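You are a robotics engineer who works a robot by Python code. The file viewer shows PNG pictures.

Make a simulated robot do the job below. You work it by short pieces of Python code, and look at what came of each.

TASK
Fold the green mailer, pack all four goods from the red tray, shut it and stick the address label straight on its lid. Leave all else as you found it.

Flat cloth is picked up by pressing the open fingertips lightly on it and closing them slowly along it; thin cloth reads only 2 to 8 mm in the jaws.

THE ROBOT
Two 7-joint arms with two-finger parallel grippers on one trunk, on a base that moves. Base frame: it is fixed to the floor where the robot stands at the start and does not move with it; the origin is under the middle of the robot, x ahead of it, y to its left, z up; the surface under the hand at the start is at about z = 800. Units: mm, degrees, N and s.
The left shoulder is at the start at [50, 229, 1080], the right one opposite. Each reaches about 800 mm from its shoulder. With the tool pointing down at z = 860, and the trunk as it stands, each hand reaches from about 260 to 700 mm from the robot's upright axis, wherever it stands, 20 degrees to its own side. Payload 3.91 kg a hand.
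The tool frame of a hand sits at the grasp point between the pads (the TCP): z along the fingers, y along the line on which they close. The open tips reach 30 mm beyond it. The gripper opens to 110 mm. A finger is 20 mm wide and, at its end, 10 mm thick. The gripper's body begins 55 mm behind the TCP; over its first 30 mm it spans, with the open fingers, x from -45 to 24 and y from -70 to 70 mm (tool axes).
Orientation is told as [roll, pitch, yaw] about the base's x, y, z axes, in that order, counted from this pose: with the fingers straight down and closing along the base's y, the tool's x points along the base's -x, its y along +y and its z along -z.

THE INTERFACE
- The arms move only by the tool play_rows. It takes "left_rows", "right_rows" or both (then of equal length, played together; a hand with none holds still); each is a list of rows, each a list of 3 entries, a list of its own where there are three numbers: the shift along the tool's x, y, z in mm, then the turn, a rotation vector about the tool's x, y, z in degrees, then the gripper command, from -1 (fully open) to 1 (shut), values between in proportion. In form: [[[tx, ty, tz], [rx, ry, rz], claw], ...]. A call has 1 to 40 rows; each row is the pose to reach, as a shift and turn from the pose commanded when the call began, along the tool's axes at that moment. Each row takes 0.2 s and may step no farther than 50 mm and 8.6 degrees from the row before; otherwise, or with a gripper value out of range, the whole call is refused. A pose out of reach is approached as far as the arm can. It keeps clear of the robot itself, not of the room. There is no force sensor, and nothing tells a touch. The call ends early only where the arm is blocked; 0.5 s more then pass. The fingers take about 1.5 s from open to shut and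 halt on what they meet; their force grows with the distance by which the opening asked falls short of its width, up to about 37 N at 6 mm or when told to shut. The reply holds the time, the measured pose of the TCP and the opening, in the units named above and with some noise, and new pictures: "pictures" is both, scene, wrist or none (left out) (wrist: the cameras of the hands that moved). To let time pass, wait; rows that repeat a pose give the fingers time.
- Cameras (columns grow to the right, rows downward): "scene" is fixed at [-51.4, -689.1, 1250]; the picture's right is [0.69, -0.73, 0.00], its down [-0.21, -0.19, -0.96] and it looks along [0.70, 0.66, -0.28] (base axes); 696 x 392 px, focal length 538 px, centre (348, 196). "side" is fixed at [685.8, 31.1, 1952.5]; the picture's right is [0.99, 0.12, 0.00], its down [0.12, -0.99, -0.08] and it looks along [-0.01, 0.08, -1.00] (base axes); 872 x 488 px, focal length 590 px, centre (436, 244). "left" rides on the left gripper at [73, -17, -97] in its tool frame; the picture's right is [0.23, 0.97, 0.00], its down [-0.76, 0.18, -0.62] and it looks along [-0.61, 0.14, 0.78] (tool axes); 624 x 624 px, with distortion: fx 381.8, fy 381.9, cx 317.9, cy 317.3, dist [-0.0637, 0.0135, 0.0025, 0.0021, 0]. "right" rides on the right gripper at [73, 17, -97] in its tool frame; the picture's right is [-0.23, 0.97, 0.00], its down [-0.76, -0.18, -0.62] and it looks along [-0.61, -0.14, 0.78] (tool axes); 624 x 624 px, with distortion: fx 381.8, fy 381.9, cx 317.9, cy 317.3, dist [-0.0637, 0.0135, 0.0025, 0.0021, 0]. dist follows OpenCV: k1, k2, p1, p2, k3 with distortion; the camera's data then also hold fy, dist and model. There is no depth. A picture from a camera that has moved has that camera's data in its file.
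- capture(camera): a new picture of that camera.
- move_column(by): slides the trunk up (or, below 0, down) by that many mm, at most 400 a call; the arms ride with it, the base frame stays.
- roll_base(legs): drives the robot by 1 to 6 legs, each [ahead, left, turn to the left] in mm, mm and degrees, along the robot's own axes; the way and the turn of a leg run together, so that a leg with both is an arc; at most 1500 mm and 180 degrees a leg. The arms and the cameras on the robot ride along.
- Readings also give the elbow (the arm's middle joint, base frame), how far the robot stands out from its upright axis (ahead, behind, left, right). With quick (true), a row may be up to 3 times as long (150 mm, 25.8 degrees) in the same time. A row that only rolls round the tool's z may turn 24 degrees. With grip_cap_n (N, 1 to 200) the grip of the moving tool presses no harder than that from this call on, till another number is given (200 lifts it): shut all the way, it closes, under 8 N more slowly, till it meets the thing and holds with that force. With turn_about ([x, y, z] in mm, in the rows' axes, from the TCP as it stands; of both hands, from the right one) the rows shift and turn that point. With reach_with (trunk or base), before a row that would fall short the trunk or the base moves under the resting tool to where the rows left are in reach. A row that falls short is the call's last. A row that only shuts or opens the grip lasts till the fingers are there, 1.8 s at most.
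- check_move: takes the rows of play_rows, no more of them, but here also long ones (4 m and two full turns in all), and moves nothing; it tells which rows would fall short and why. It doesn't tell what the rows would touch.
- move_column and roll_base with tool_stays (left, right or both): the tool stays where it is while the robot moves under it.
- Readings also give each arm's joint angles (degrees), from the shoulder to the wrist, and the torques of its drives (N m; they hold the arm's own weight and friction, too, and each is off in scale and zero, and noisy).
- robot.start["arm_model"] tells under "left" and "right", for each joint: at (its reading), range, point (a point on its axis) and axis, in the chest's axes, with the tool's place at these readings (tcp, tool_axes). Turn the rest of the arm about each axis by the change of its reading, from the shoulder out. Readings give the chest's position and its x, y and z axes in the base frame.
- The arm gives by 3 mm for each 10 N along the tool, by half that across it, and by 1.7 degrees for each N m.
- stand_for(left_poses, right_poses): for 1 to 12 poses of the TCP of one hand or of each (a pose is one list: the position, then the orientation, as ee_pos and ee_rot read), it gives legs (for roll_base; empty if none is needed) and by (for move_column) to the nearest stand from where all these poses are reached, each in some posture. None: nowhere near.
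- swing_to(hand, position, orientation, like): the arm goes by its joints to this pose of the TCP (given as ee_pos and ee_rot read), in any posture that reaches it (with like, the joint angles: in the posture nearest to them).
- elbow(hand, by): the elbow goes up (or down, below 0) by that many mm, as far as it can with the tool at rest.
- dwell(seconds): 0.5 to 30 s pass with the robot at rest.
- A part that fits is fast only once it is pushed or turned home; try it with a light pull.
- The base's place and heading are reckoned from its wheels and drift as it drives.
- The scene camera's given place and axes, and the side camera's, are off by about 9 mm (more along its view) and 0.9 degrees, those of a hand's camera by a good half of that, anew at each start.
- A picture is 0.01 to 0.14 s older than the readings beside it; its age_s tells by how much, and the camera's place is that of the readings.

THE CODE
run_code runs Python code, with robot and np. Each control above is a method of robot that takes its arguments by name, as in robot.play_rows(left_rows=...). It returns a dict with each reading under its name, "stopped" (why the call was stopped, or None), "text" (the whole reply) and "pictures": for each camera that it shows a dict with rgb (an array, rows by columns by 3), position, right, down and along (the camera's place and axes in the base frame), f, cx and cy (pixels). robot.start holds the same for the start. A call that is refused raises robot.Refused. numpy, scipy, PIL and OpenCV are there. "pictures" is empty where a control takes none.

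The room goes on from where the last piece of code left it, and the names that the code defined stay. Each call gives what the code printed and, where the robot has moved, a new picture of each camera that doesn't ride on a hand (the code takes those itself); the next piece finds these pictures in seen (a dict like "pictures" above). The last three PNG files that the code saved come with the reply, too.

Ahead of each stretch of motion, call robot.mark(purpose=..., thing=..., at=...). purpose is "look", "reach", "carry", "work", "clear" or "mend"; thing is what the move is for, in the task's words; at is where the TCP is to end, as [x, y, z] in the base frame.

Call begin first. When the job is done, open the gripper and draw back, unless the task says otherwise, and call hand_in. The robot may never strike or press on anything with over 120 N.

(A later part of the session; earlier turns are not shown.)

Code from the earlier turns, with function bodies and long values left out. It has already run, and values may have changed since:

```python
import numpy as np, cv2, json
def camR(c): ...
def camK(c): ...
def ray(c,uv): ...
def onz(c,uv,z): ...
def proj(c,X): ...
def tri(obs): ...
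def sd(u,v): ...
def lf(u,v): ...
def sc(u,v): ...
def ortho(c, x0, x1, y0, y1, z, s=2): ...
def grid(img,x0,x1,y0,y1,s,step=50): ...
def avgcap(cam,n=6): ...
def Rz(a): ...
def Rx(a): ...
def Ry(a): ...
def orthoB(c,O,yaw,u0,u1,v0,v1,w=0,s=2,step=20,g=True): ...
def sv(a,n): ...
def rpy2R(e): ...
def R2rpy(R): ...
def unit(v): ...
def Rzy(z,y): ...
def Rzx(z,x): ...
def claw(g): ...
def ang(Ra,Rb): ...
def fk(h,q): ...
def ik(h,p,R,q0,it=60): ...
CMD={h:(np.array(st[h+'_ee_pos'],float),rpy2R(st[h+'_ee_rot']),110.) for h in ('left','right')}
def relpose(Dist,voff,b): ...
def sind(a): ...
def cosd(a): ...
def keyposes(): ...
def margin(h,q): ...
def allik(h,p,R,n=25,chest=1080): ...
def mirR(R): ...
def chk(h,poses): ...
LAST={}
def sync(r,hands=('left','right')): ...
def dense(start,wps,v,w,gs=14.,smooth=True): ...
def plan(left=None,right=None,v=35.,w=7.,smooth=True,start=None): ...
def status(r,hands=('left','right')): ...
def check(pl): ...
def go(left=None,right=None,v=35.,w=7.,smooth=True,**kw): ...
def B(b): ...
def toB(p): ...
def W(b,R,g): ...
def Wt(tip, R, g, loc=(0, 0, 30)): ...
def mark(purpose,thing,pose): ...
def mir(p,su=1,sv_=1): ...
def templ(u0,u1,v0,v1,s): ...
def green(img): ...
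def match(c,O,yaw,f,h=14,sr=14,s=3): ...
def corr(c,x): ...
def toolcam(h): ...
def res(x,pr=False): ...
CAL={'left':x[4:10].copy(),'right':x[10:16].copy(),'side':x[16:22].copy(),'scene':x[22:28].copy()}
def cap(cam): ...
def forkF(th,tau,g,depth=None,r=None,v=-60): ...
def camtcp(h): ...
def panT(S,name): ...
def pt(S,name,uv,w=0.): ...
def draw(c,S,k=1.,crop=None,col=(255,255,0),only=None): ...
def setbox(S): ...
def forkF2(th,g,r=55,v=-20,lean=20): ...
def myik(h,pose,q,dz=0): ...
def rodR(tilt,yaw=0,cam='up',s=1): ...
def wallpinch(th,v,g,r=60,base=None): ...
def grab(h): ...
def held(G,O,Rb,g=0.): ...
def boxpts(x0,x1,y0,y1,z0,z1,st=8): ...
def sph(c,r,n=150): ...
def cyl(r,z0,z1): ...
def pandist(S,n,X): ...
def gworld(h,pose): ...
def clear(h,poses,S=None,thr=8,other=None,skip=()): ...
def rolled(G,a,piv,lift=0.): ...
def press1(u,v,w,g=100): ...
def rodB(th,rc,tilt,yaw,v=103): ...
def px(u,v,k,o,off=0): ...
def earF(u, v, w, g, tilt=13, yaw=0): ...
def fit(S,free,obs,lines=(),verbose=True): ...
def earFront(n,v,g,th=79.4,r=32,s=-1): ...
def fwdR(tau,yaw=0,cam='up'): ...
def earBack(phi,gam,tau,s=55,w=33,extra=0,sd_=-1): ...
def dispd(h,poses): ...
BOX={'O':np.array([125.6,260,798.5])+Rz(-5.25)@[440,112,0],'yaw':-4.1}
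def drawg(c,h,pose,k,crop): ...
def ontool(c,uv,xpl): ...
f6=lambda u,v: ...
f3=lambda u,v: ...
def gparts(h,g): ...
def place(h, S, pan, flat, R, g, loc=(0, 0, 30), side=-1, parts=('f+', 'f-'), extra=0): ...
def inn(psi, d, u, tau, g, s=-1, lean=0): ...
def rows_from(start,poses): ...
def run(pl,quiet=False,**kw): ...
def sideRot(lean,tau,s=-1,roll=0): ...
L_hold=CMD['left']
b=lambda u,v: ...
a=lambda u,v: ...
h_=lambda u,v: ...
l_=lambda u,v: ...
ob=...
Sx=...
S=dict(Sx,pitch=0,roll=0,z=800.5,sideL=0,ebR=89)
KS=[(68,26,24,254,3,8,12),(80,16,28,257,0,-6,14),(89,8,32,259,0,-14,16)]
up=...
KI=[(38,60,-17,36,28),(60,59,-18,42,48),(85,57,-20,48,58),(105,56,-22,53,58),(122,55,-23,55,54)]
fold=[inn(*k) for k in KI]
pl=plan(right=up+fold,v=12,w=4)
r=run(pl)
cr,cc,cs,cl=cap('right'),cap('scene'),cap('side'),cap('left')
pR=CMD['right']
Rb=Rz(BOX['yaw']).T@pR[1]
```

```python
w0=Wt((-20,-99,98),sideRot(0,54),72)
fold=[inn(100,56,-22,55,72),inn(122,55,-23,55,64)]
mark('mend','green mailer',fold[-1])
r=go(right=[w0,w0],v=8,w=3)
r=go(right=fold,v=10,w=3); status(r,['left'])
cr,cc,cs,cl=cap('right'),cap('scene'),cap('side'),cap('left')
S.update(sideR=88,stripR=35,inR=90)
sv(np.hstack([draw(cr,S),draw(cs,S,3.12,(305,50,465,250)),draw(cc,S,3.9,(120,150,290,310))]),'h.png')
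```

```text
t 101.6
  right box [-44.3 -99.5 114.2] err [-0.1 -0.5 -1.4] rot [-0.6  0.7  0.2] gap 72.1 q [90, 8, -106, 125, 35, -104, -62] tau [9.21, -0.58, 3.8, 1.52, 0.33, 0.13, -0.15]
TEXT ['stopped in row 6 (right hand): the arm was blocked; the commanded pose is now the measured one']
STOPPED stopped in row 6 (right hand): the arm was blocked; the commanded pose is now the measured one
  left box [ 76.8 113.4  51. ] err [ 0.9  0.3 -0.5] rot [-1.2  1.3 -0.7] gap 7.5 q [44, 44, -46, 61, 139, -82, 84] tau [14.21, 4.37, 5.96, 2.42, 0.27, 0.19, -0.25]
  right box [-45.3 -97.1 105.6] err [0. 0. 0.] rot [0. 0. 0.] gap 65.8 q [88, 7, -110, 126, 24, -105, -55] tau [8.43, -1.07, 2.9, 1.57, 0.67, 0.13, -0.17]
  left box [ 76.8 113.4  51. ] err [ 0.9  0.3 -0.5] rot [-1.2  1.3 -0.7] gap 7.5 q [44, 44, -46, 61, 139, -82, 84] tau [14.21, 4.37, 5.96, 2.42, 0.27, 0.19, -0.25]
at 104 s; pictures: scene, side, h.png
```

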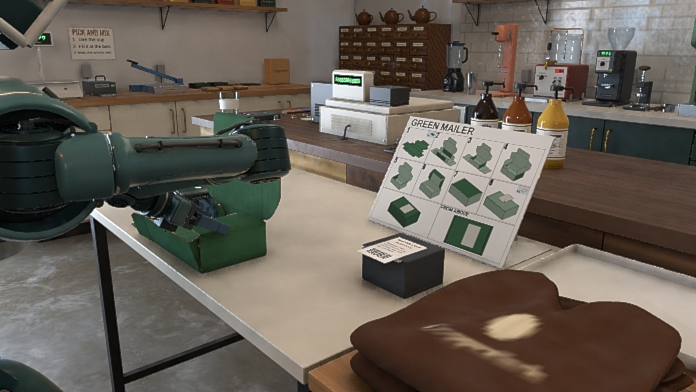

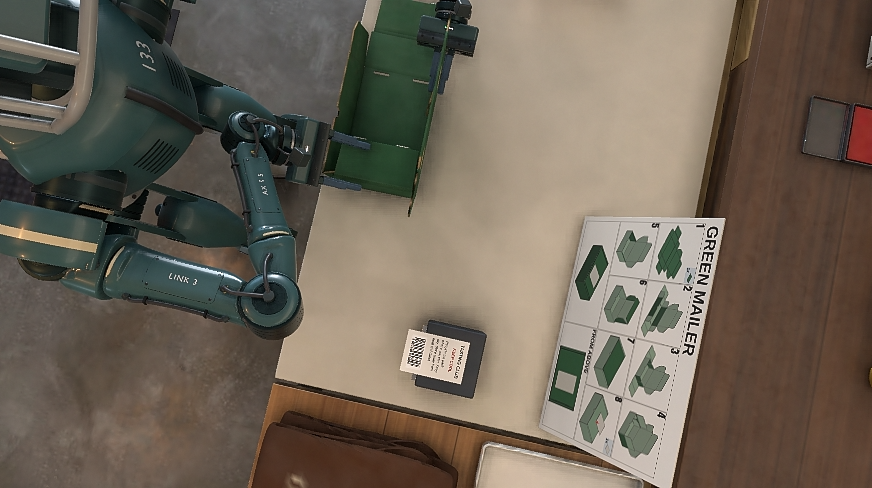

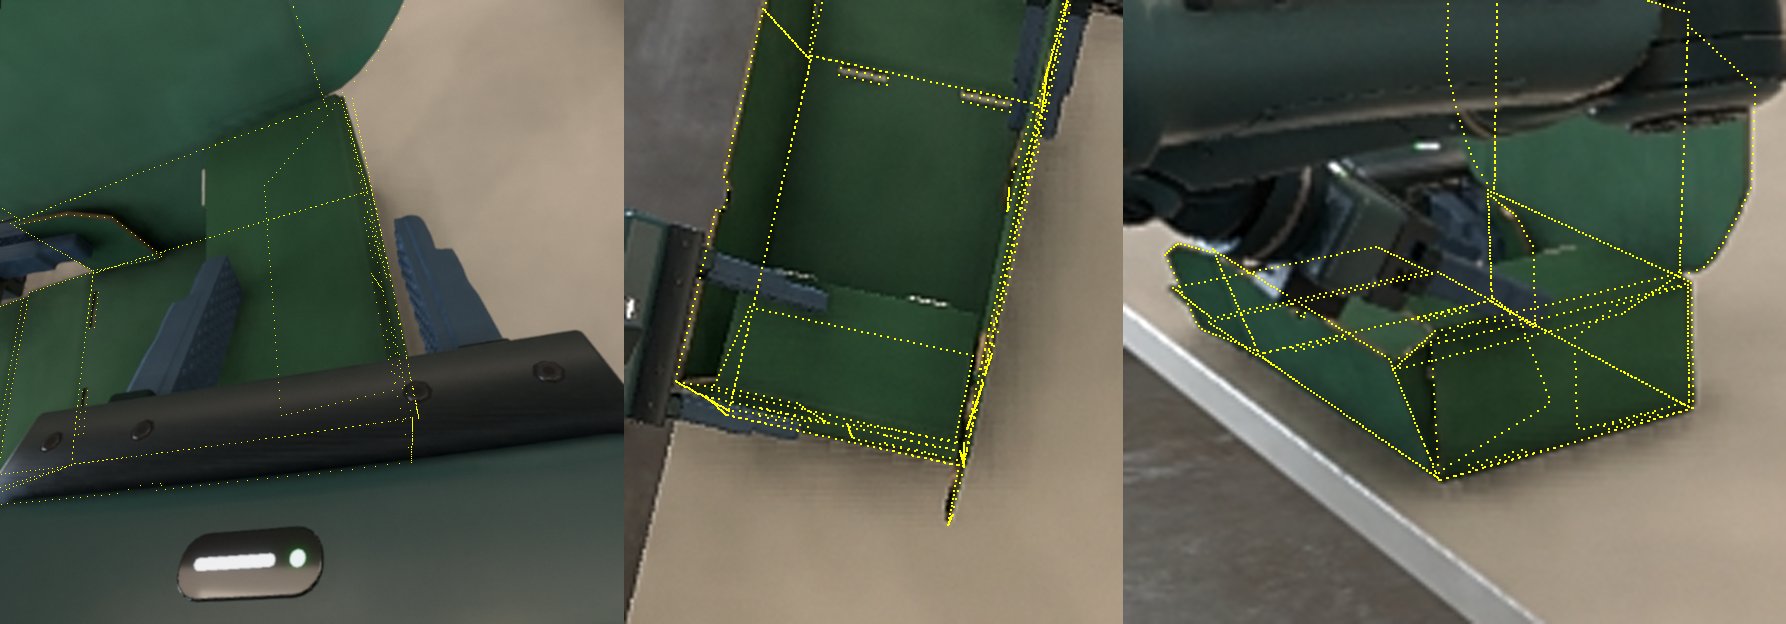

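```python
h_=lambda u,v:(u,v)
a=lambda u,v:px(u,v,3.12,(305,50),624); b=lambda u,v:px(u,v,3.9,(120,150),1123)
ob=[(cr,'inR',(70,-274),(204,143),-1),(cr,'sideR',(77,-194.5),(343,95)),(cr,'base',(40.5,113.3),(93,310)),(cs,'front',(-150,-116.5),a(679,380)),(cs,'base',(-40.5,113.3),a(862,74)),(cs,'base',(40.5,113.3),a(986,100)),(cs,'inR',(40,-276),a(928,300)),(cc,'sideR',(77,-194.5),b(1692,280)),(cc,'sideR',(77,-119.5),b(1694,407)),(cc,'sideR',(-77,-119.5),b(1440,481)),(cc,'front',(-150,-116.5),b(1394,368)),(cc,'inR',(40,-276),b(1560,249))]
Sx=fit(dict(S,stripR=15,inR=70),['x','y','yaw','front','sideR','inR'],ob)
S=Sx; setbox(S)
def flatpose(tau,yw,tipu,tipw,v,g): return Wt((tipu,v,tipw),Rz(yw)@sideRot(0,tau),g)
for yw in (0,10,20):
    K=[flatpose(70,yw/2,-22,95,-97,70),flatpose(83,yw,-22,96,-97,70),flatpose(83,yw,15,96,-97,70),flatpose(70,yw/2,11,66,-100,60),flatpose(58,0,4,44,-112,20)]
    print(yw,check(plan(right=K)))
    q=LAST['r']['right_joint angles']
    for p in K[:3]: q,e,a_,pts=myik('right',p,q); print('   ',q,round(e),round(a_))
```

```text
{'x': 571.4, 'y': 334.1, 'yaw': -4.8, 'front': 72.5, 'sideR': 90.7, 'inR': 73.5} res [2, -1, -1, 2, 0, 0, -1, 1, 0, 1, 0, 0, 1, 1, -1, 0, 0, 0, 1, -1, 0, -3, 0, -1]
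0 True
    [  89.4    0.8 -118.1  124.4   17.9 -112.8  -53.5] 0 0
    [  34.4   12.4  -86.   120.6  -48.3  -98.9 -106.2] 0 0
    [  20.8    8.8  -68.6  116.5  -53.5  -81.4 -115.8] 0 0
10 True
    [  76.    10.2 -109.5  127.2    0.7 -110.7  -72.3] 0 0
    [  31.7   19.7  -82.9  126.   -45.7  -85.7 -107.8] 0 0
    [  27.8   18.4  -73.3  121.7  -43.7  -76.6 -111.6] 0 0
20 True
    [  66.9   16.6 -102.8  129.7   -8.6 -104.2  -84.7] 0 0
    [  38.3   28.1  -86.8  129.8  -39.4  -76.6 -102.8] 0 0
    [  36.6   27.7  -79.3  125.   -35.9  -69.2 -105.1] 0 0
at 105 s; pictures: scene, side
```

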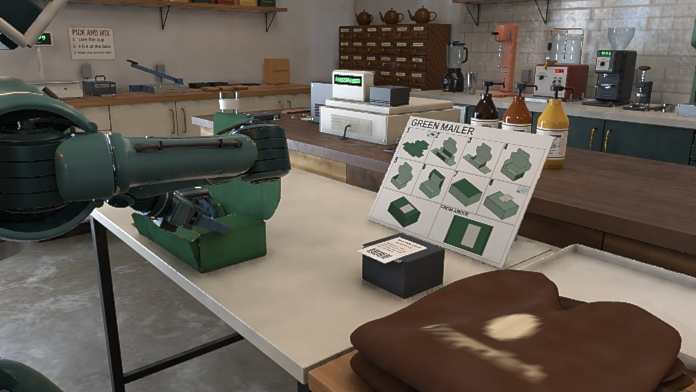

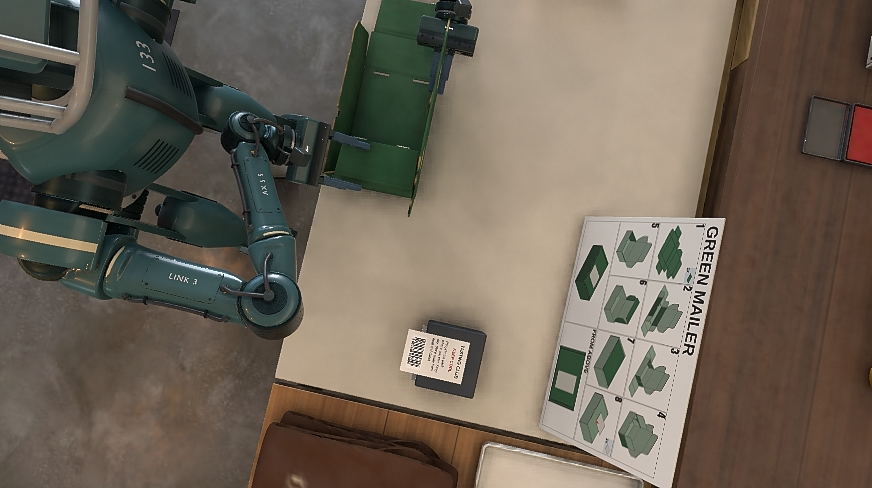

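```python
sync(LAST['r'],['left'])
piv=B((76,95,50)); Rt=Rz(-3.2)
lnew=(piv+Rt@(L_hold[0]-piv)-[0,0,0.5],Rt@L_hold[1],0.)
def Tpose(tau,vin,vout,x=-35,utop=-79.5,dz=0):
    R=sideRot(0,tau); g=max(0,vin-vout)
    return Wt((utop,(vin+vout)/2,75.7+dz),R,g,(x,0,-60))
P0=flatpose(62,0,-22,99,-98,70); P1=flatpose(82,0,-24,98,-98,70); P2=Tpose(82,-63,-133)
print(toB(P2[0]+P2[1]@[0,0,30]))
pa=plan(right=[P0,P1],v=10,w=4); 
pb=plan(left=[lnew],right=[P2],v=7,w=1,start=dict(CMD,right=pa['right'][-1]))
pl={'left':[CMD['left']]*len(pa['right'])+pb['left'],'right':pa['right']+pb['right']}
print(check(pl),clear('right',pa['right'],S,6,other=CMD['left']))
mark('mend','green mailer',P2)
r=run(pl); print(toB(r['right_elbow']))
cr,cc,cs,cl=cap('right'),cap('scene'),cap('side'),cap('left')
S.update(front=88)
sv(np.hstack([draw(cr,S),draw(cs,S,3.12,(305,50,465,250)),draw(cc,S,3.9,(120,150,290,310))]),'h.png')
```

```text
[ 14.5 -98.   97.8]
True f-/inR 2@0[0-7]
t 108.8
  left box [ 77.4 112.   51.4] err [0.4 0.5 0.4] rot [-0.  -0.4  0.5] gap 6.8 q [45, 43, -47, 60, 138, -84, 82] tau [14.69, 4.58, 5.2, 2.26, -0.08, 0.19, -0.24]
  right box [-15.  -98.7  98.8] err [ 0.2 -0.7 -3.2] rot [-1.3  1.3  0.1] gap 69.6 q [102, -11, -135, 117, 23, -108, -36] tau [10.86, 1.45, 3.52, 0.56, -0.36, -0.65, 0.06]
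[ -90.8 -268.7  349.9]
at 109 s; pictures: scene, side, h.png
```

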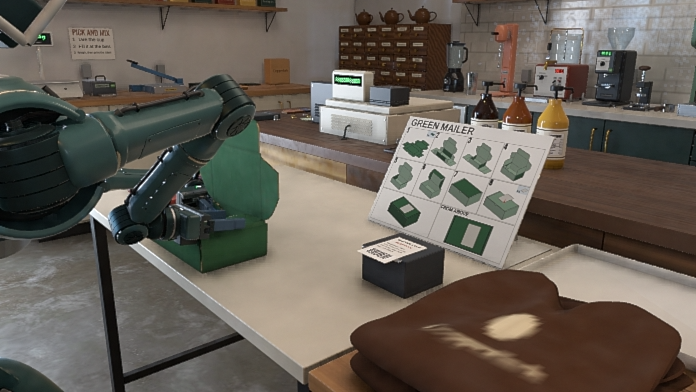

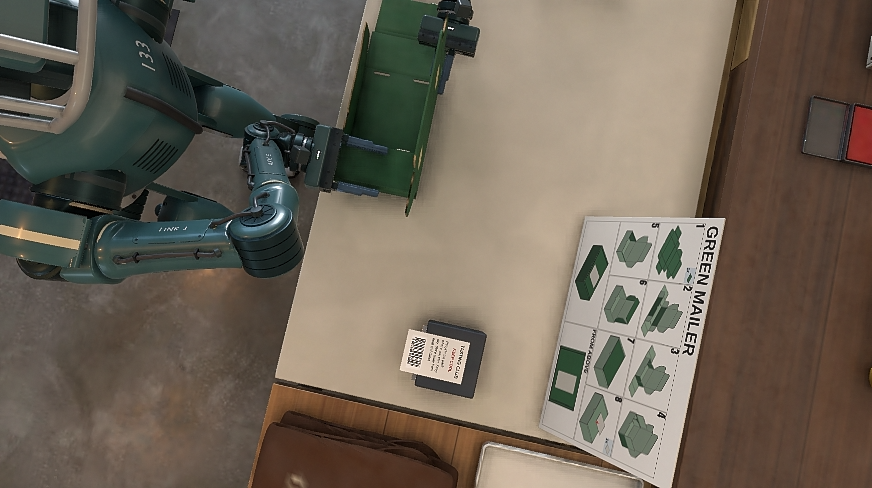

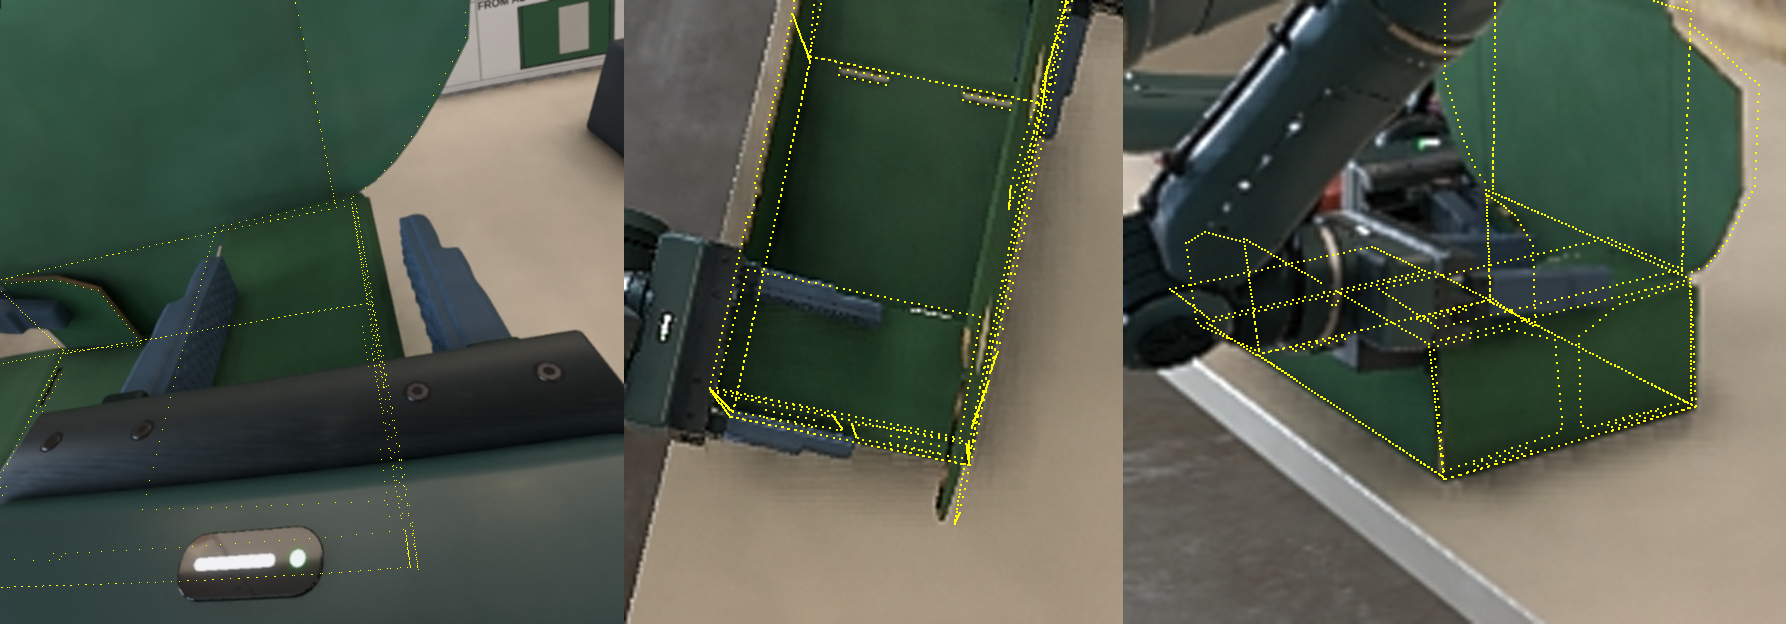

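```python
sync(LAST['r'],['right'])
KT=[(76,-64,-136,-36),(70,-65,-135,-36),(64,-68,-130,-35),(58,-74,-126,-35)]
wp=[Tpose(t,vi,vo,x=x_,utop=-80.5) for t,vi,vo,x_ in KT]
pl=plan(right=wp,v=8,w=3); assert check(pl)
mark('work','green mailer',wp[-1])
r=run(pl); status(r,['left'])
cr,cc,cs=cap('right'),cap('scene'),cap('side')
S.update(front=89,back=90,sideR=88,stripR=55,inR=72)
sv(np.hstack([draw(cr,S),draw(cs,None,3.12,(305,50,465,250)),draw(cc,None,3.9,(120,150,290,310))]),'h.png')
```

```text
t 111.4
  right box [-11.1 -99.1  74.8] err [-0.1  0.9  1.2] rot [ 0.2  0.3 -0.2] gap 52.7 q [104, -1, -126, 118, 36, -88, -44] tau [10.59, 1.33, 3.55, 0.84, -0.41, -0.55, 0.1]
  left box [ 77.4 112.   51.5] err [0.4 0.5 0.5] rot [ 0.1 -0.5  0.6] gap 6.8 q [45, 43, -47, 60, 138, -84, 82] tau [14.76, 4.76, 5.24, 2.45, -0.06, 0.27, -0.17]
at 111 s; pictures: scene, side, h.png
```

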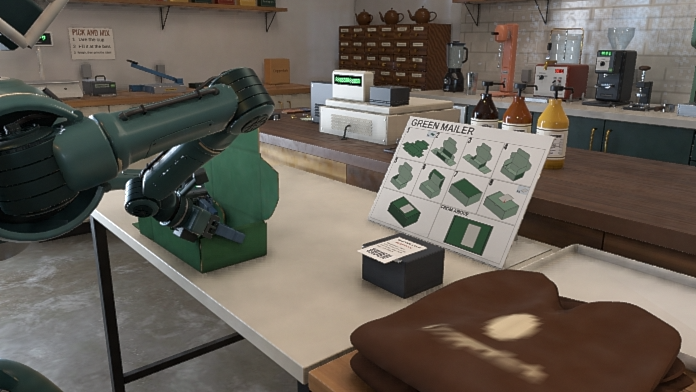

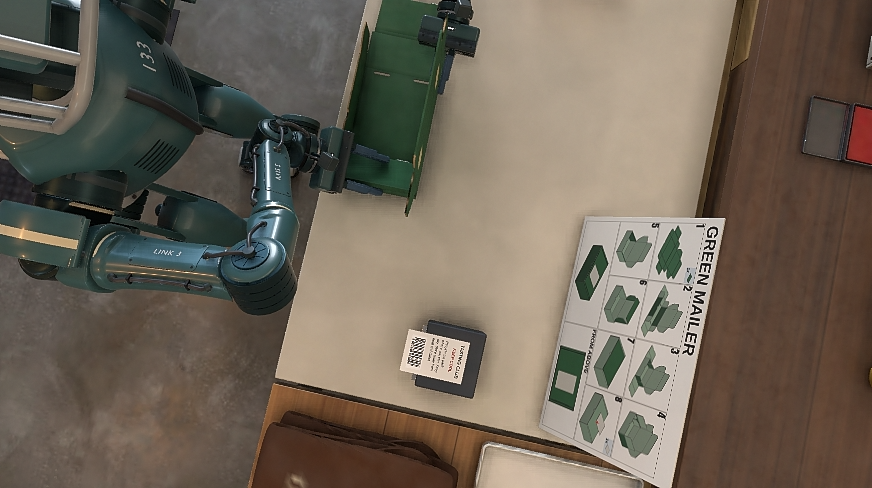

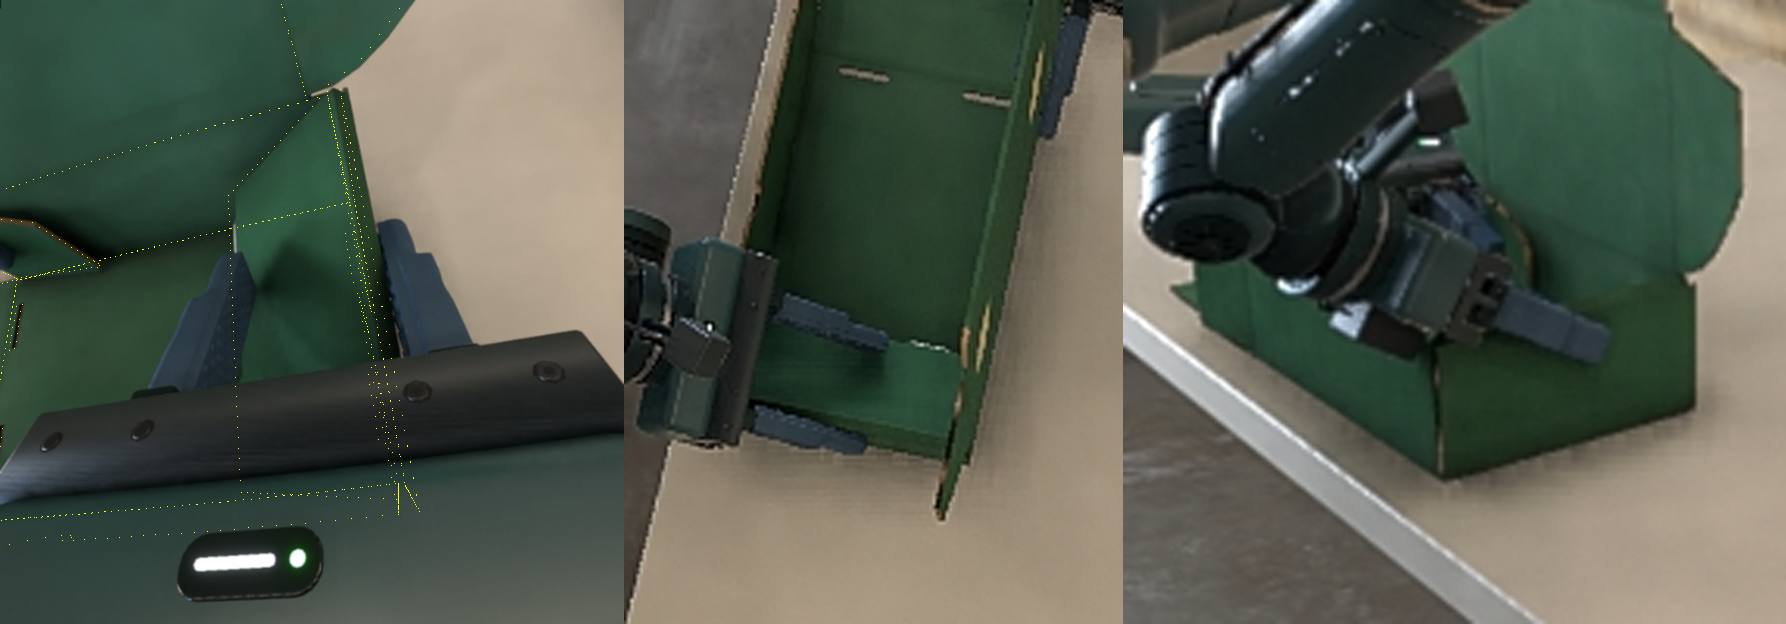

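```python
KT=[(53,-84,-124,-35),(50,-96,-122.5,-35),(48,-106,-122,-35),(48,-116.5,-116.5,-35)]
wp=[Tpose(t,vi,vo,x=x_,utop=-80.5) for t,vi,vo,x_ in KT]
pl=plan(right=wp,v=6,w=2.5); assert check(pl); pl['right']+=[pl['right'][-1]]*2
mark('work','green mailer',wp[-1])
r=run(pl); status(r,['left'])
print([k for k in r.keys() if not k.startswith(('left','right'))])
cr,cc,cs=cap('right'),cap('scene'),cap('side')
S.update(sideR=90,stripR=90,inR=90)
sv(np.hstack([draw(cr,None,2,(130,0,442,312)),draw(cs,None,3.12,(305,50,465,250)),draw(cc,None,3.9,(120,150,290,310))]),'h.png')
```

```text
t 113.3
  right box [ -10.2 -114.7   65.3] err [2.3 1.8 3.7] rot [ 0.1 -0.8 -0.2] gap 8.5 q [104, 4, -125, 119, 41, -80, -50] tau [7.97, -0.46, 2.15, 1.95, 0.8, 0.3, 0.01]
  left box [ 77.  114.4  52.7] err [-0.   2.8  1.7] rot [ 0.3 -0.6  0.9] gap 6.8 q [45, 44, -47, 60, 138, -84, 82] tau [14.0, 4.19, 4.7, 3.01, 0.11, 0.01, -0.18]
['stopped', 'text', 'time_s', 'trunk travel left (down, up)', 'robot x, y, heading', 'stands out', 'chest position', 'chest axes', 'pictures']
at 114 s; pictures: scene, side, h.png
```

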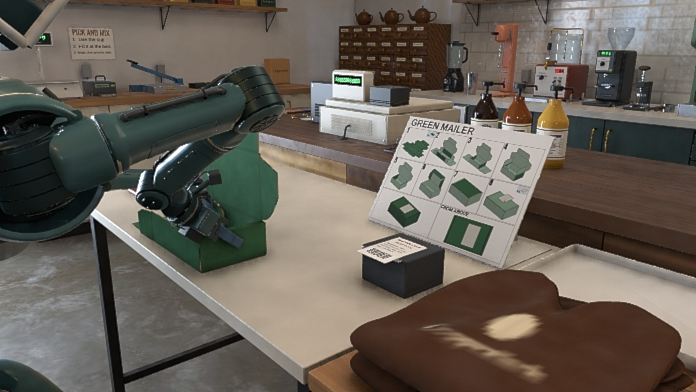

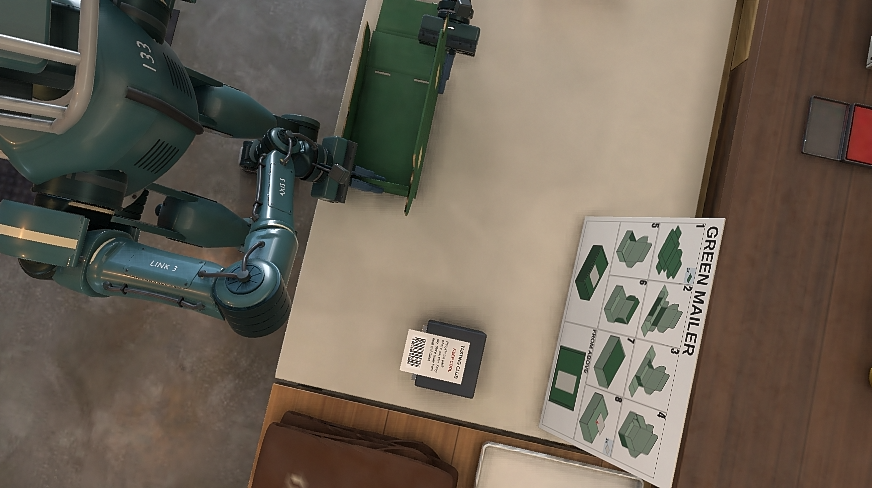

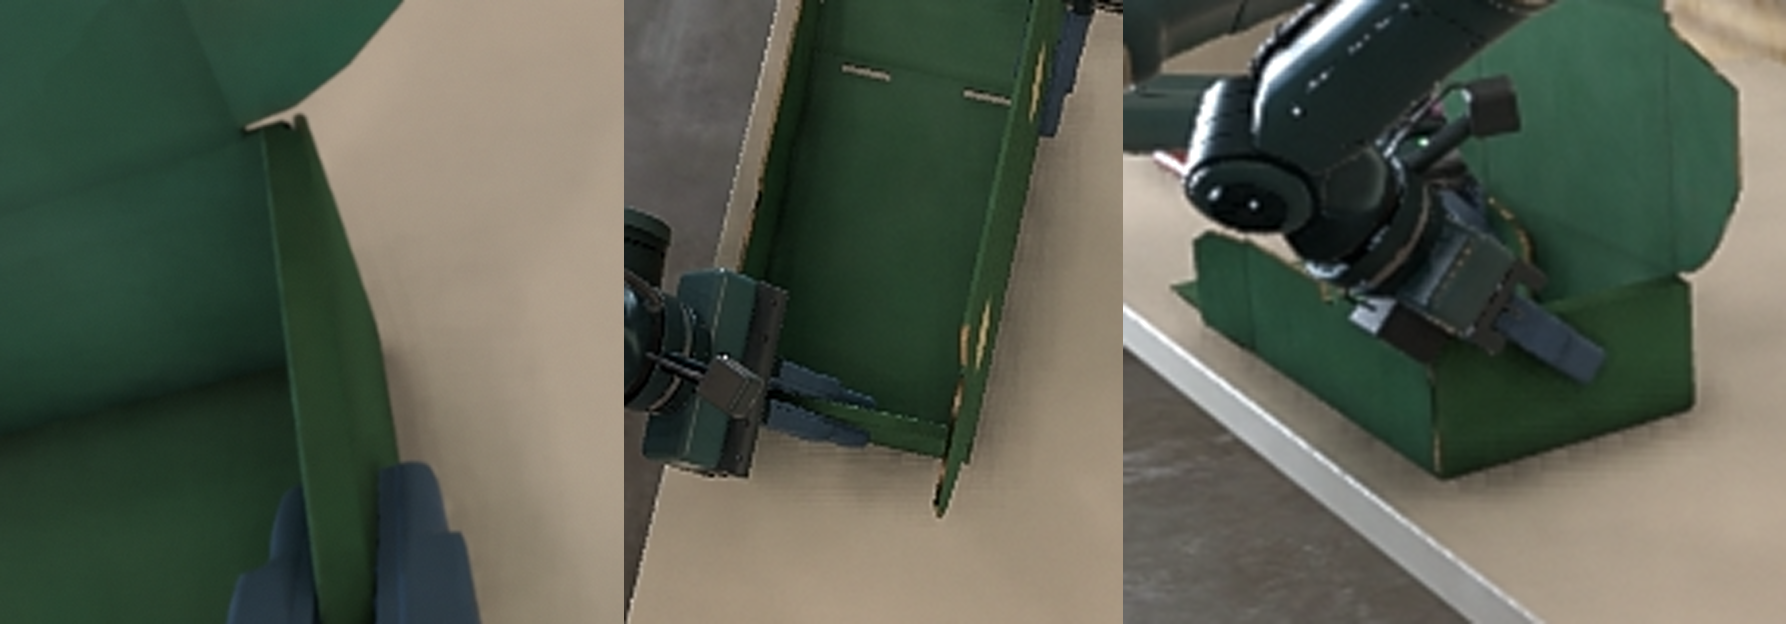

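```python
print(r['text'])
cr=corr(avgcap('right',5),CAL['right']); cc=corr(avgcap('scene',5),CAL['scene'])
img=draw(cr,None,6,(235,40,315,140)); img=np.clip(img.astype(float)*2.2,0,255).astype(np.uint8)
img2=np.clip(draw(cc,None,10,(190,210,280,280)).astype(float)*2,0,255).astype(np.uint8)[:600]
sv(np.hstack([img,img2]),'h.png')
p_,R_=camtcp('right'); print(toB(p_),toB(p_+R_@[-23,0,-55]),toB(p_+R_@[-45,0,-60]))
```

```text
time_s: 113.3
left_ee_pos: [657.7, 441.7, 851.2]
left_ee_rot: [-2.7, 77.7, 79.8]
left_finger_gap: 6.8
left_joint angles: [45.0, 43.5, -46.8, 60.3, 137.6, -83.8, 82.4]
left_joint torques: [14.0, 4.19, 4.7, 3.01, 0.11, 0.01, -0.18]
left_elbow: [391.9, 671.6, 944.0]
right_ee_pos: [551.7, 220.7, 863.8]
right_ee_rot: [-0.1, 48.8, 174.9]
right_finger_gap: 8.5
right_joint angles: [104.5, 4.4, -124.7, 119.2, 41.4, -80.0, -49.9]
right_joint torques: [7.97, -0.46, 2.15, 1.95, 0.8, 0.3, 0.01]
right_elbow: [455.3, -6.2, 1166.6]
right joints allow a turn about the tool's z of: [310.0, -110.0]
trunk travel left (down, up): [-322.0, 181.0]
robot x, y, heading: [125.6, 258.4, -5.2]
stands out: [574.0, 295.0, 503.0, 307.0]
chest position: [125.3, 260.6, 1099.4]
chest axes: [[0.9957, -0.0925, 0.0008], [0.0925, 0.9957, -0.0003], [-0.0008, 0.0004, 1.0]]
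[ -11.2 -116.4   66.5] [ -67.7 -116.    85.5] [ -86.  -115.9   72.2]
at 114 s; pictures: h.png
```

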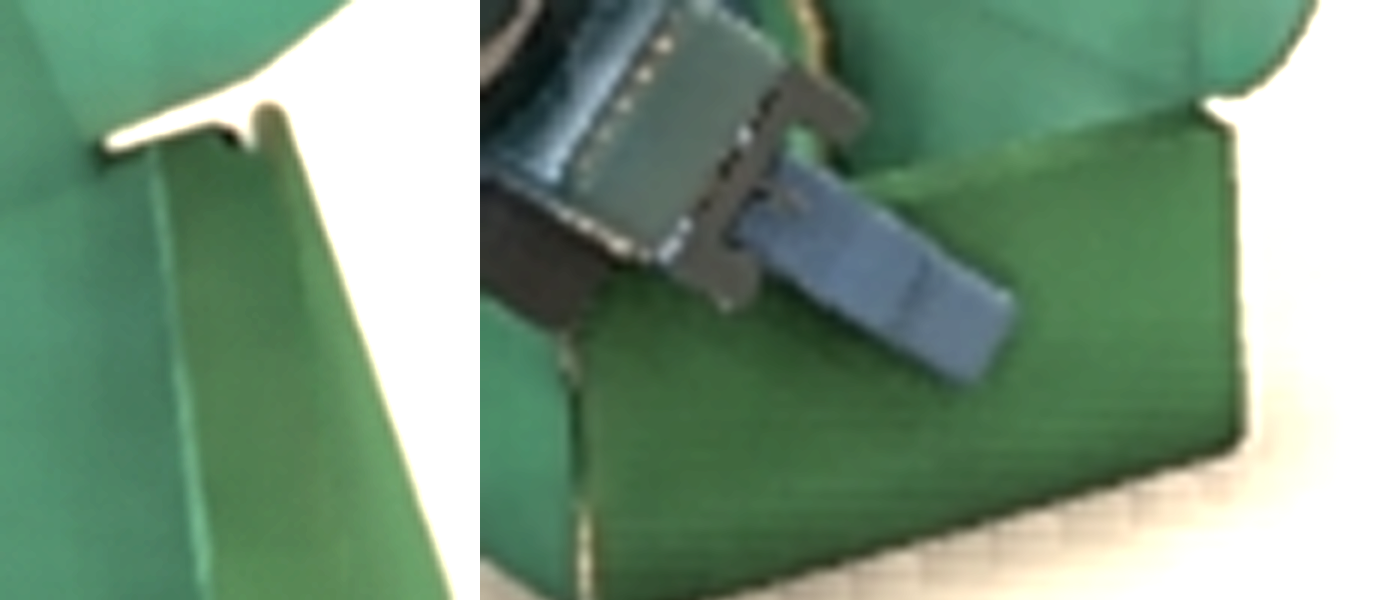

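```python
p0=CMD['right']
def sh(p,d,g=None): return (p[0]+Rz(BOX['yaw'])@np.array(d,float),p[1],p[2] if g is None else float(g))
mark('work','green mailer',sh(p0,(-2,1,-7)))
r=run({'right':[sh(p0,(-0.7,0.4,-2.3)),sh(p0,(-1.4,0.7,-4.6)),sh(p0,(-2,1,-7))]}); status(r,['left'])
cr2=cap('right')
sv(np.hstack([np.clip(draw(c,None,5,(235,40,335,160)).astype(float)*2,0,255).astype(np.uint8) for c in (cr,cr2)]),'h.png')
```

```text
t 114.6
  right box [ -10.3 -114.8   64.9] err [ 4.2  0.7 10.3] rot [-0.  -0.8 -0.3] gap 7.7 q [104, 4, -125, 119, 42, -80, -50] tau [0.87, -2.25, -0.27, 4.1, 2.02, 2.46, 0.08]
  left box [ 76.9 114.3  52.7] err [-0.1  2.7  1.7] rot [ 0.2 -0.6  0.6] gap 6.8 q [45, 43, -47, 60, 138, -84, 82] tau [14.49, 3.28, 4.81, 3.04, 0.2, -0.14, -0.21]
at 115 s; pictures: scene, side, h.png
```

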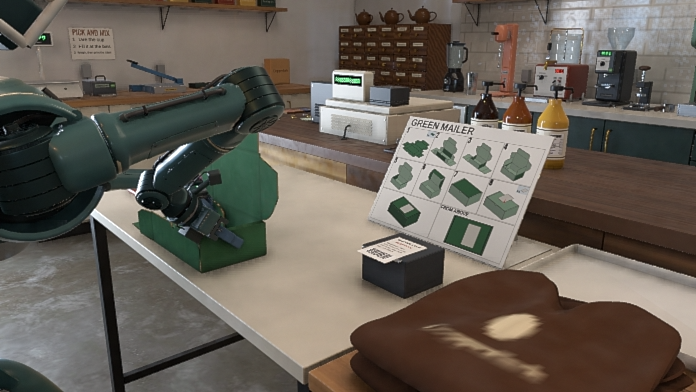

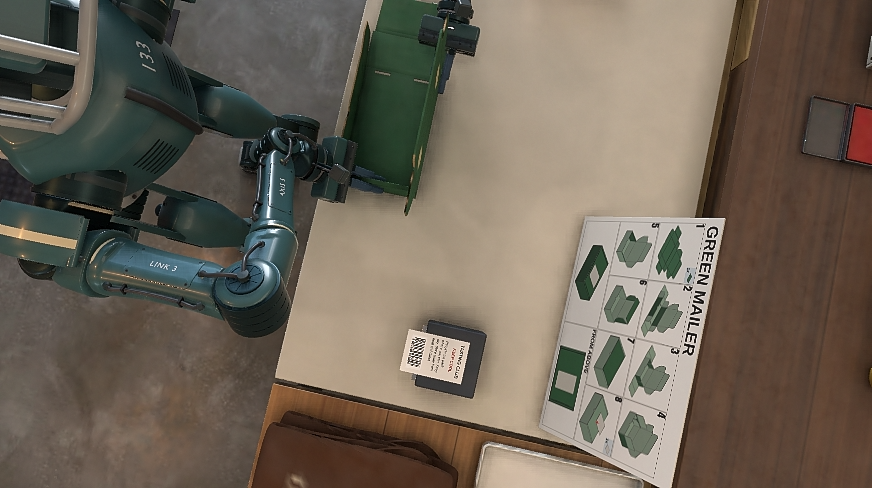

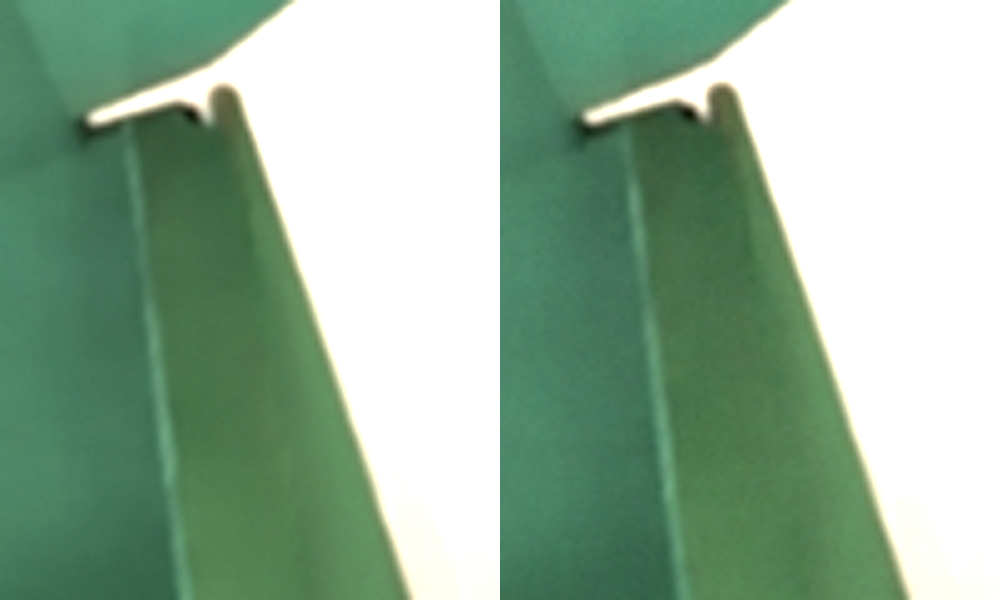

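```python
def onplaneB(c,uv,axis,val):
    o=toB(c['position']); d=ray(c,[uv])[0]@Rz(BOX['yaw']); return o+d*(val-o[axis])/d[axis]
f5=lambda u,v:px(u,v,5,(235,40),500)
print(toB(cr2['position']))
for nm,q_,u_ in (('outer top',(722,88),77.4),('outer left',(708,105),77.4),('outer right',(738,100),77.4),('strip inner end',(625,125),73.4),('strip mid end',(675,108),73.4),('strip outer end',(700,120),73.4),('lid notch',(585,122),75)):
    print(nm,onplaneB(cr2,f5(*q_),0,u_))
for q_ in ((628,150),(650,370),(682,595)): print('inner edge if w=78,81',onplaneB(cr2,f5(*q_),2,78),onplaneB(cr2,f5(*q_),2,81))
for q_ in ((745,150),(820,370),(905,595)): print('outer silhouette if w=77',onplaneB(cr2,f5(*q_),2,77))
```

```text
[ -41.  -136.7  187.7]
outer top [  77.4 -120.4   77.6]
outer left [  77.4 -119.1   76.5]
outer right [  77.4 -121.2   76.2]
strip inner end [  73.4 -113.7   80.6]
strip mid end [  73.4 -117.4   80.8]
strip outer end [  73.4 -118.8   79.3]
lid notch [  75.  -110.8   80.3]
inner edge if w=78,81 [  73.9 -113.1   78. ] [  70.8 -113.7   81. ]
inner edge if w=78,81 [  55.  -112.6   78. ] [  52.4 -113.2   81. ]
inner edge if w=78,81 [  37.  -112.7   78. ] [  34.8 -113.4   81. ]
outer silhouette if w=77 [  72.1 -121.3   77. ]
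outer silhouette if w=77 [  52.3 -124.1   77. ]
outer silhouette if w=77 [  33.6 -127.3   77. ]
at 115 s; pictures: none, as the robot has not moved
```

```python
def railpose(tau,u,w,v=-115.5,g=0): return Wt((u,v,w),sideRot(0,tau),g,(-23,0,-55))
a1=railpose(47,-70,78); a2=railpose(44,-70,74.5); a3=railpose(44,-69.5,71)
mark('work','green mailer',a3)
r=run({'right':[a1,a1,a2,a3,a3]},grip_cap_n=10); status(r,['left'])
cr2=cap('right')
p_,R_=camtcp('right'); print(toB(p_),toB(p_+R_@[-23,0,-55]),toB(p_+R_@[-45,0,-60]))
uv=proj(cr2,B((74,-116,78)))[0].astype(int); crop=(uv[0]-45,uv[1]-25,uv[0]+55,uv[1]+95); print(crop)
sv(np.clip(draw(cr2,None,5,crop).astype(float)*2,0,255).astype(np.uint8),'h.png')
```

```text
t 115.9
  right box [ -13.6 -115.8   57.6] err [ 1.1 -0.3 10.2] rot [ 0.   0.7 -0.3] gap 9.0 q [104, 6, -123, 118, 46, -76, -54] tau [2.72, -1.98, -0.5, 3.31, 1.24, 1.76, 0.06]
  left box [ 76.8 114.3  52.7] err [-0.2  2.7  1.7] rot [ 0.2 -0.6  0.7] gap 6.8 q [45, 44, -47, 60, 138, -84, 82] tau [14.65, 3.87, 4.61, 3.29, 0.17, -0.19, -0.14]
[ -14.3 -116.4   58.4] [ -68.7 -115.9   82.7] [ -88.2 -115.8   71.3]
(np.int64(209), np.int64(2), np.int64(309), np.int64(122))
at 116 s; pictures: scene, side, h.png
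```

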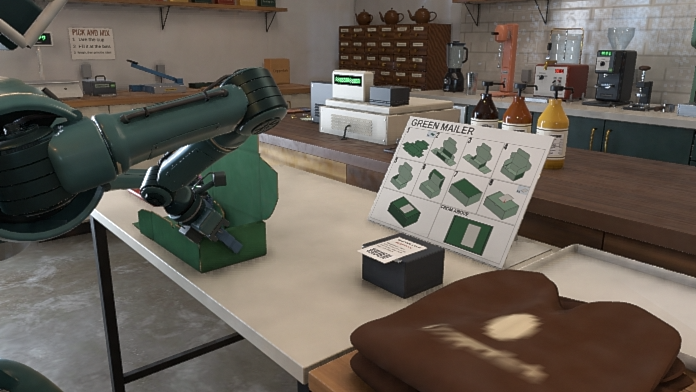

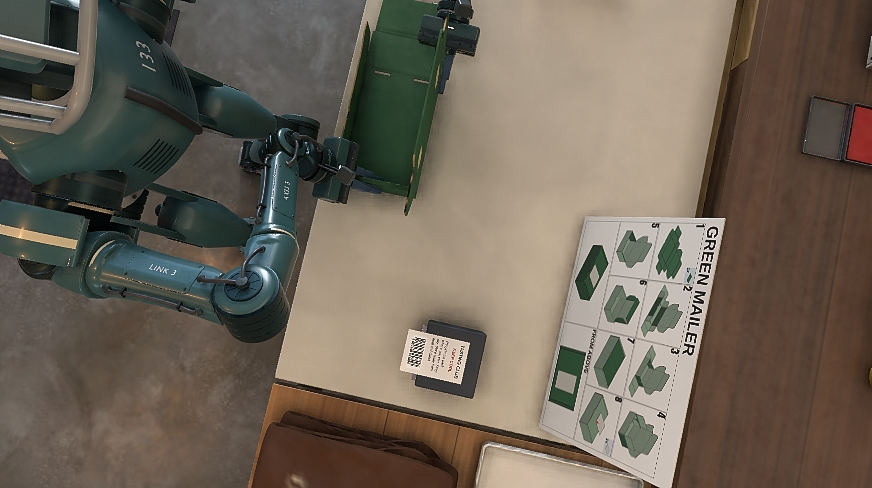

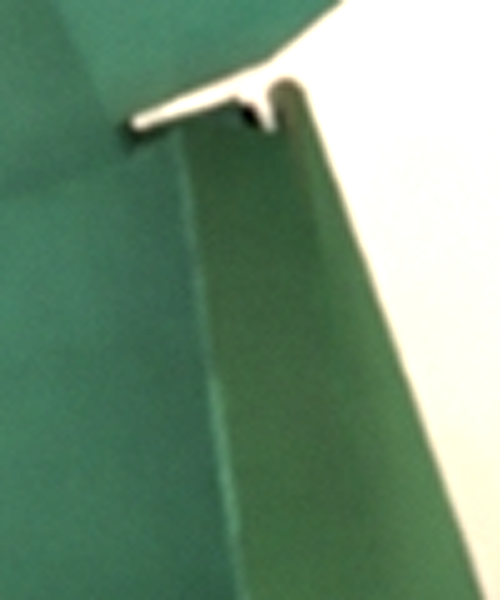

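```python
f5=lambda u,v:px(u,v,5,(209,2))
for nm,q_,u_ in (('outer top',(287,78),77.4),('outer left',(272,95),77.4),('outer right',(303,92),77.4),('strip inner end',(178,130),73.4),('strip mid end',(232,112),73.4),('strip outer end',(262,130),73.4),('lid notch',(133,124),75)):
    print(nm,onplaneB(cr2,f5(*q_),0,u_))
cr3=corr(avgcap('right',8),CAL['right'])
A_=draw(cr,None,10,(245,48,295,88)); B_=draw(cr3,None,10,(229,10,279,50))
f=lambda im:(255*(im/255.)**0.5).astype(np.uint8)
sv(np.hstack([f(A_),f(B_),f(draw(cr3,None,400/300,(130,0,430,300)))]),'h.png')
```

```text
outer top [  77.4 -120.2   77.2]
outer left [  77.4 -118.9   76.3]
outer right [  77.4 -120.8   75.8]
strip inner end [  73.4 -113.2   79.8]
strip mid end [  73.4 -116.8   79.9]
strip outer end [  73.4 -118.2   77.9]
lid notch [  75.  -110.3   79.6]
at 116 s; pictures: h.png
```

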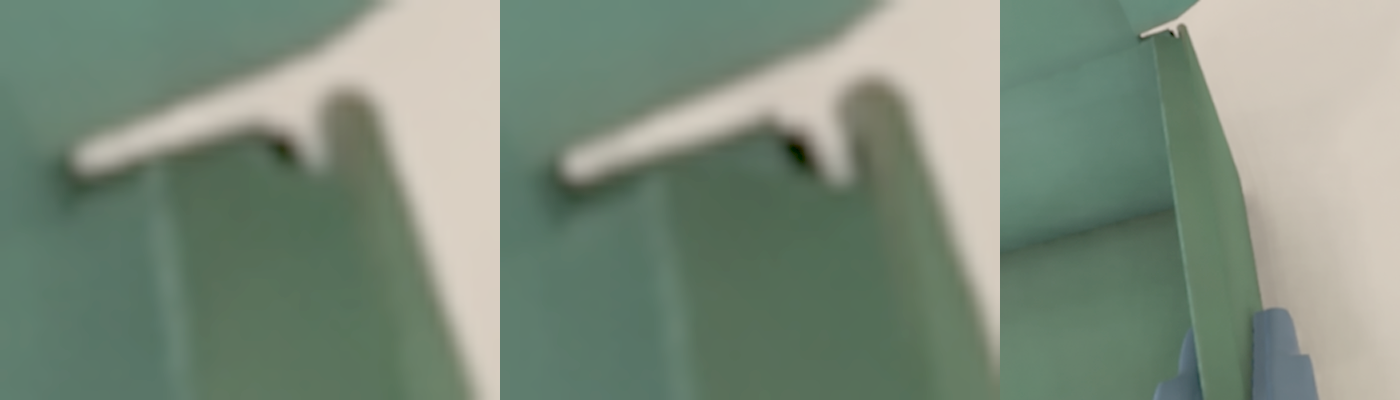

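```python
a4=railpose(44,-70,68); a5=railpose(44,-70.5,65)
mark('work','green mailer',a5)
r=run({'right':[a4,a5,a5]}); status(r,['left'])
cr4=corr(avgcap('right',5),CAL['right'])
p_,R_=camtcp('right'); print(toB(p_),toB(p_+R_@[-23,0,-55]),toB(p_+R_@[-45,0,-60]))
def stripview(c,s=-1,k=10):
    uv=proj(c,B((74,s*116,78)))[0].round().astype(int); return f(draw(c,None,k,(uv[0]-25,uv[1]-15,uv[0]+25,uv[1]+25))),uv
im1,uv1=stripview(cr3); im2,uv2=stripview(cr4); print(uv1,uv2)
sv(np.hstack([im1,im2]),'h.png')
```

```text
t 116.5
  right box [ -14.5 -116.    55.8] err [ 1.2 -0.5 14.4] rot [ 0.   1.3 -0.5] gap 9.1 q [104, 6, -123, 117, 47, -76, -54] tau [-1.96, -3.7, -2.41, 4.2, 1.76, 2.69, 0.09]
  left box [ 76.6 114.4  52.8] err [-0.4  2.8  1.8] rot [ 0.3 -0.7  0.9] gap 6.8 q [45, 44, -47, 60, 138, -84, 82] tau [13.97, 3.81, 4.98, 3.69, 0.33, -0.14, -0.09]
[ -14.8 -115.9   57. ] [ -68.9 -115.3   82. ] [ -88.5 -115.    70.8]
[254  28] [252  21]
at 117 s; pictures: scene, side, h.png
```

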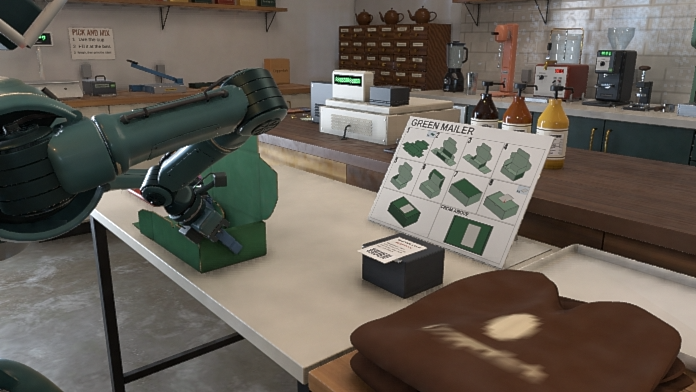

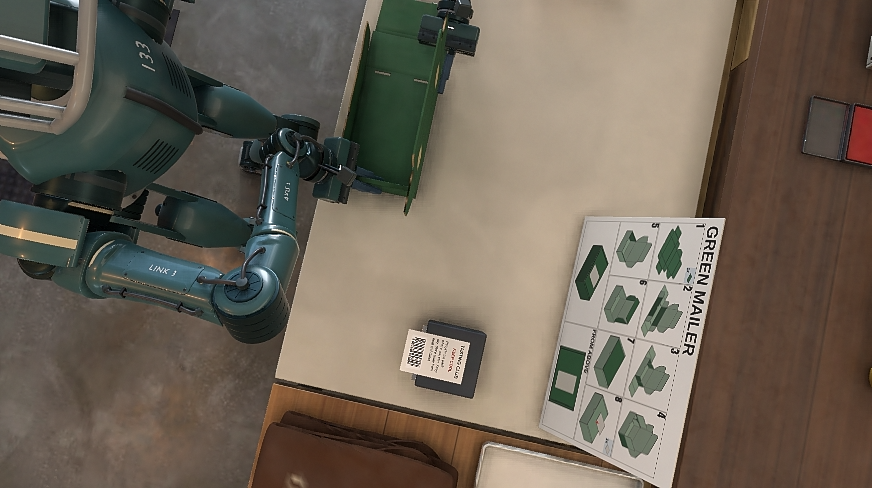

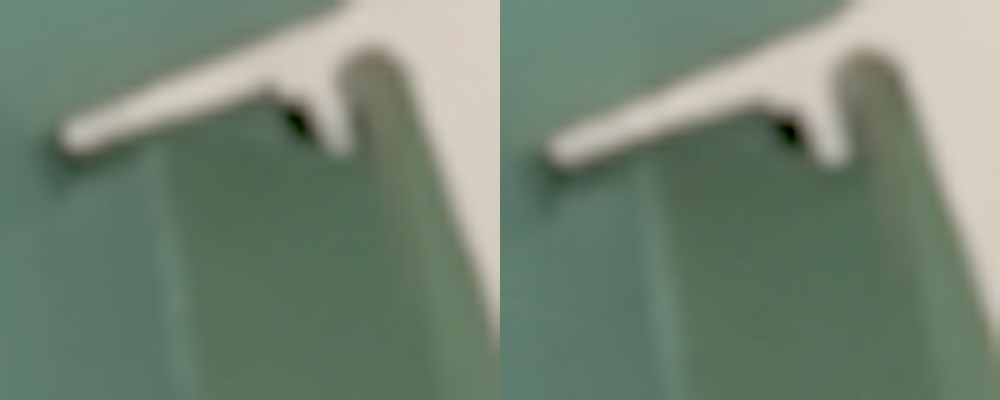

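```python
r=run({'right':[a5,a5]},grip_cap_n=32)
cr5=corr(avgcap('right',3),CAL['right'])
p_,R_=camtcp('right'); print(toB(p_+R_@[-23,0,-55]))
sv(np.hstack([stripview(cr4)[0],stripview(cr5)[0]]),'h.png')
```

```text
t 117.1
  right box [ -14.6 -116.    55.5] err [ 1.1 -0.5 14.1] rot [ 0.1  1.4 -0.5] gap 8.5 q [104, 6, -123, 117, 47, -76, -54] tau [-1.2, -4.62, -2.09, 3.84, 1.38, 2.61, 0.19]
[ -69.  -115.2   81.8]
at 117 s; pictures: scene, side, h.png
```

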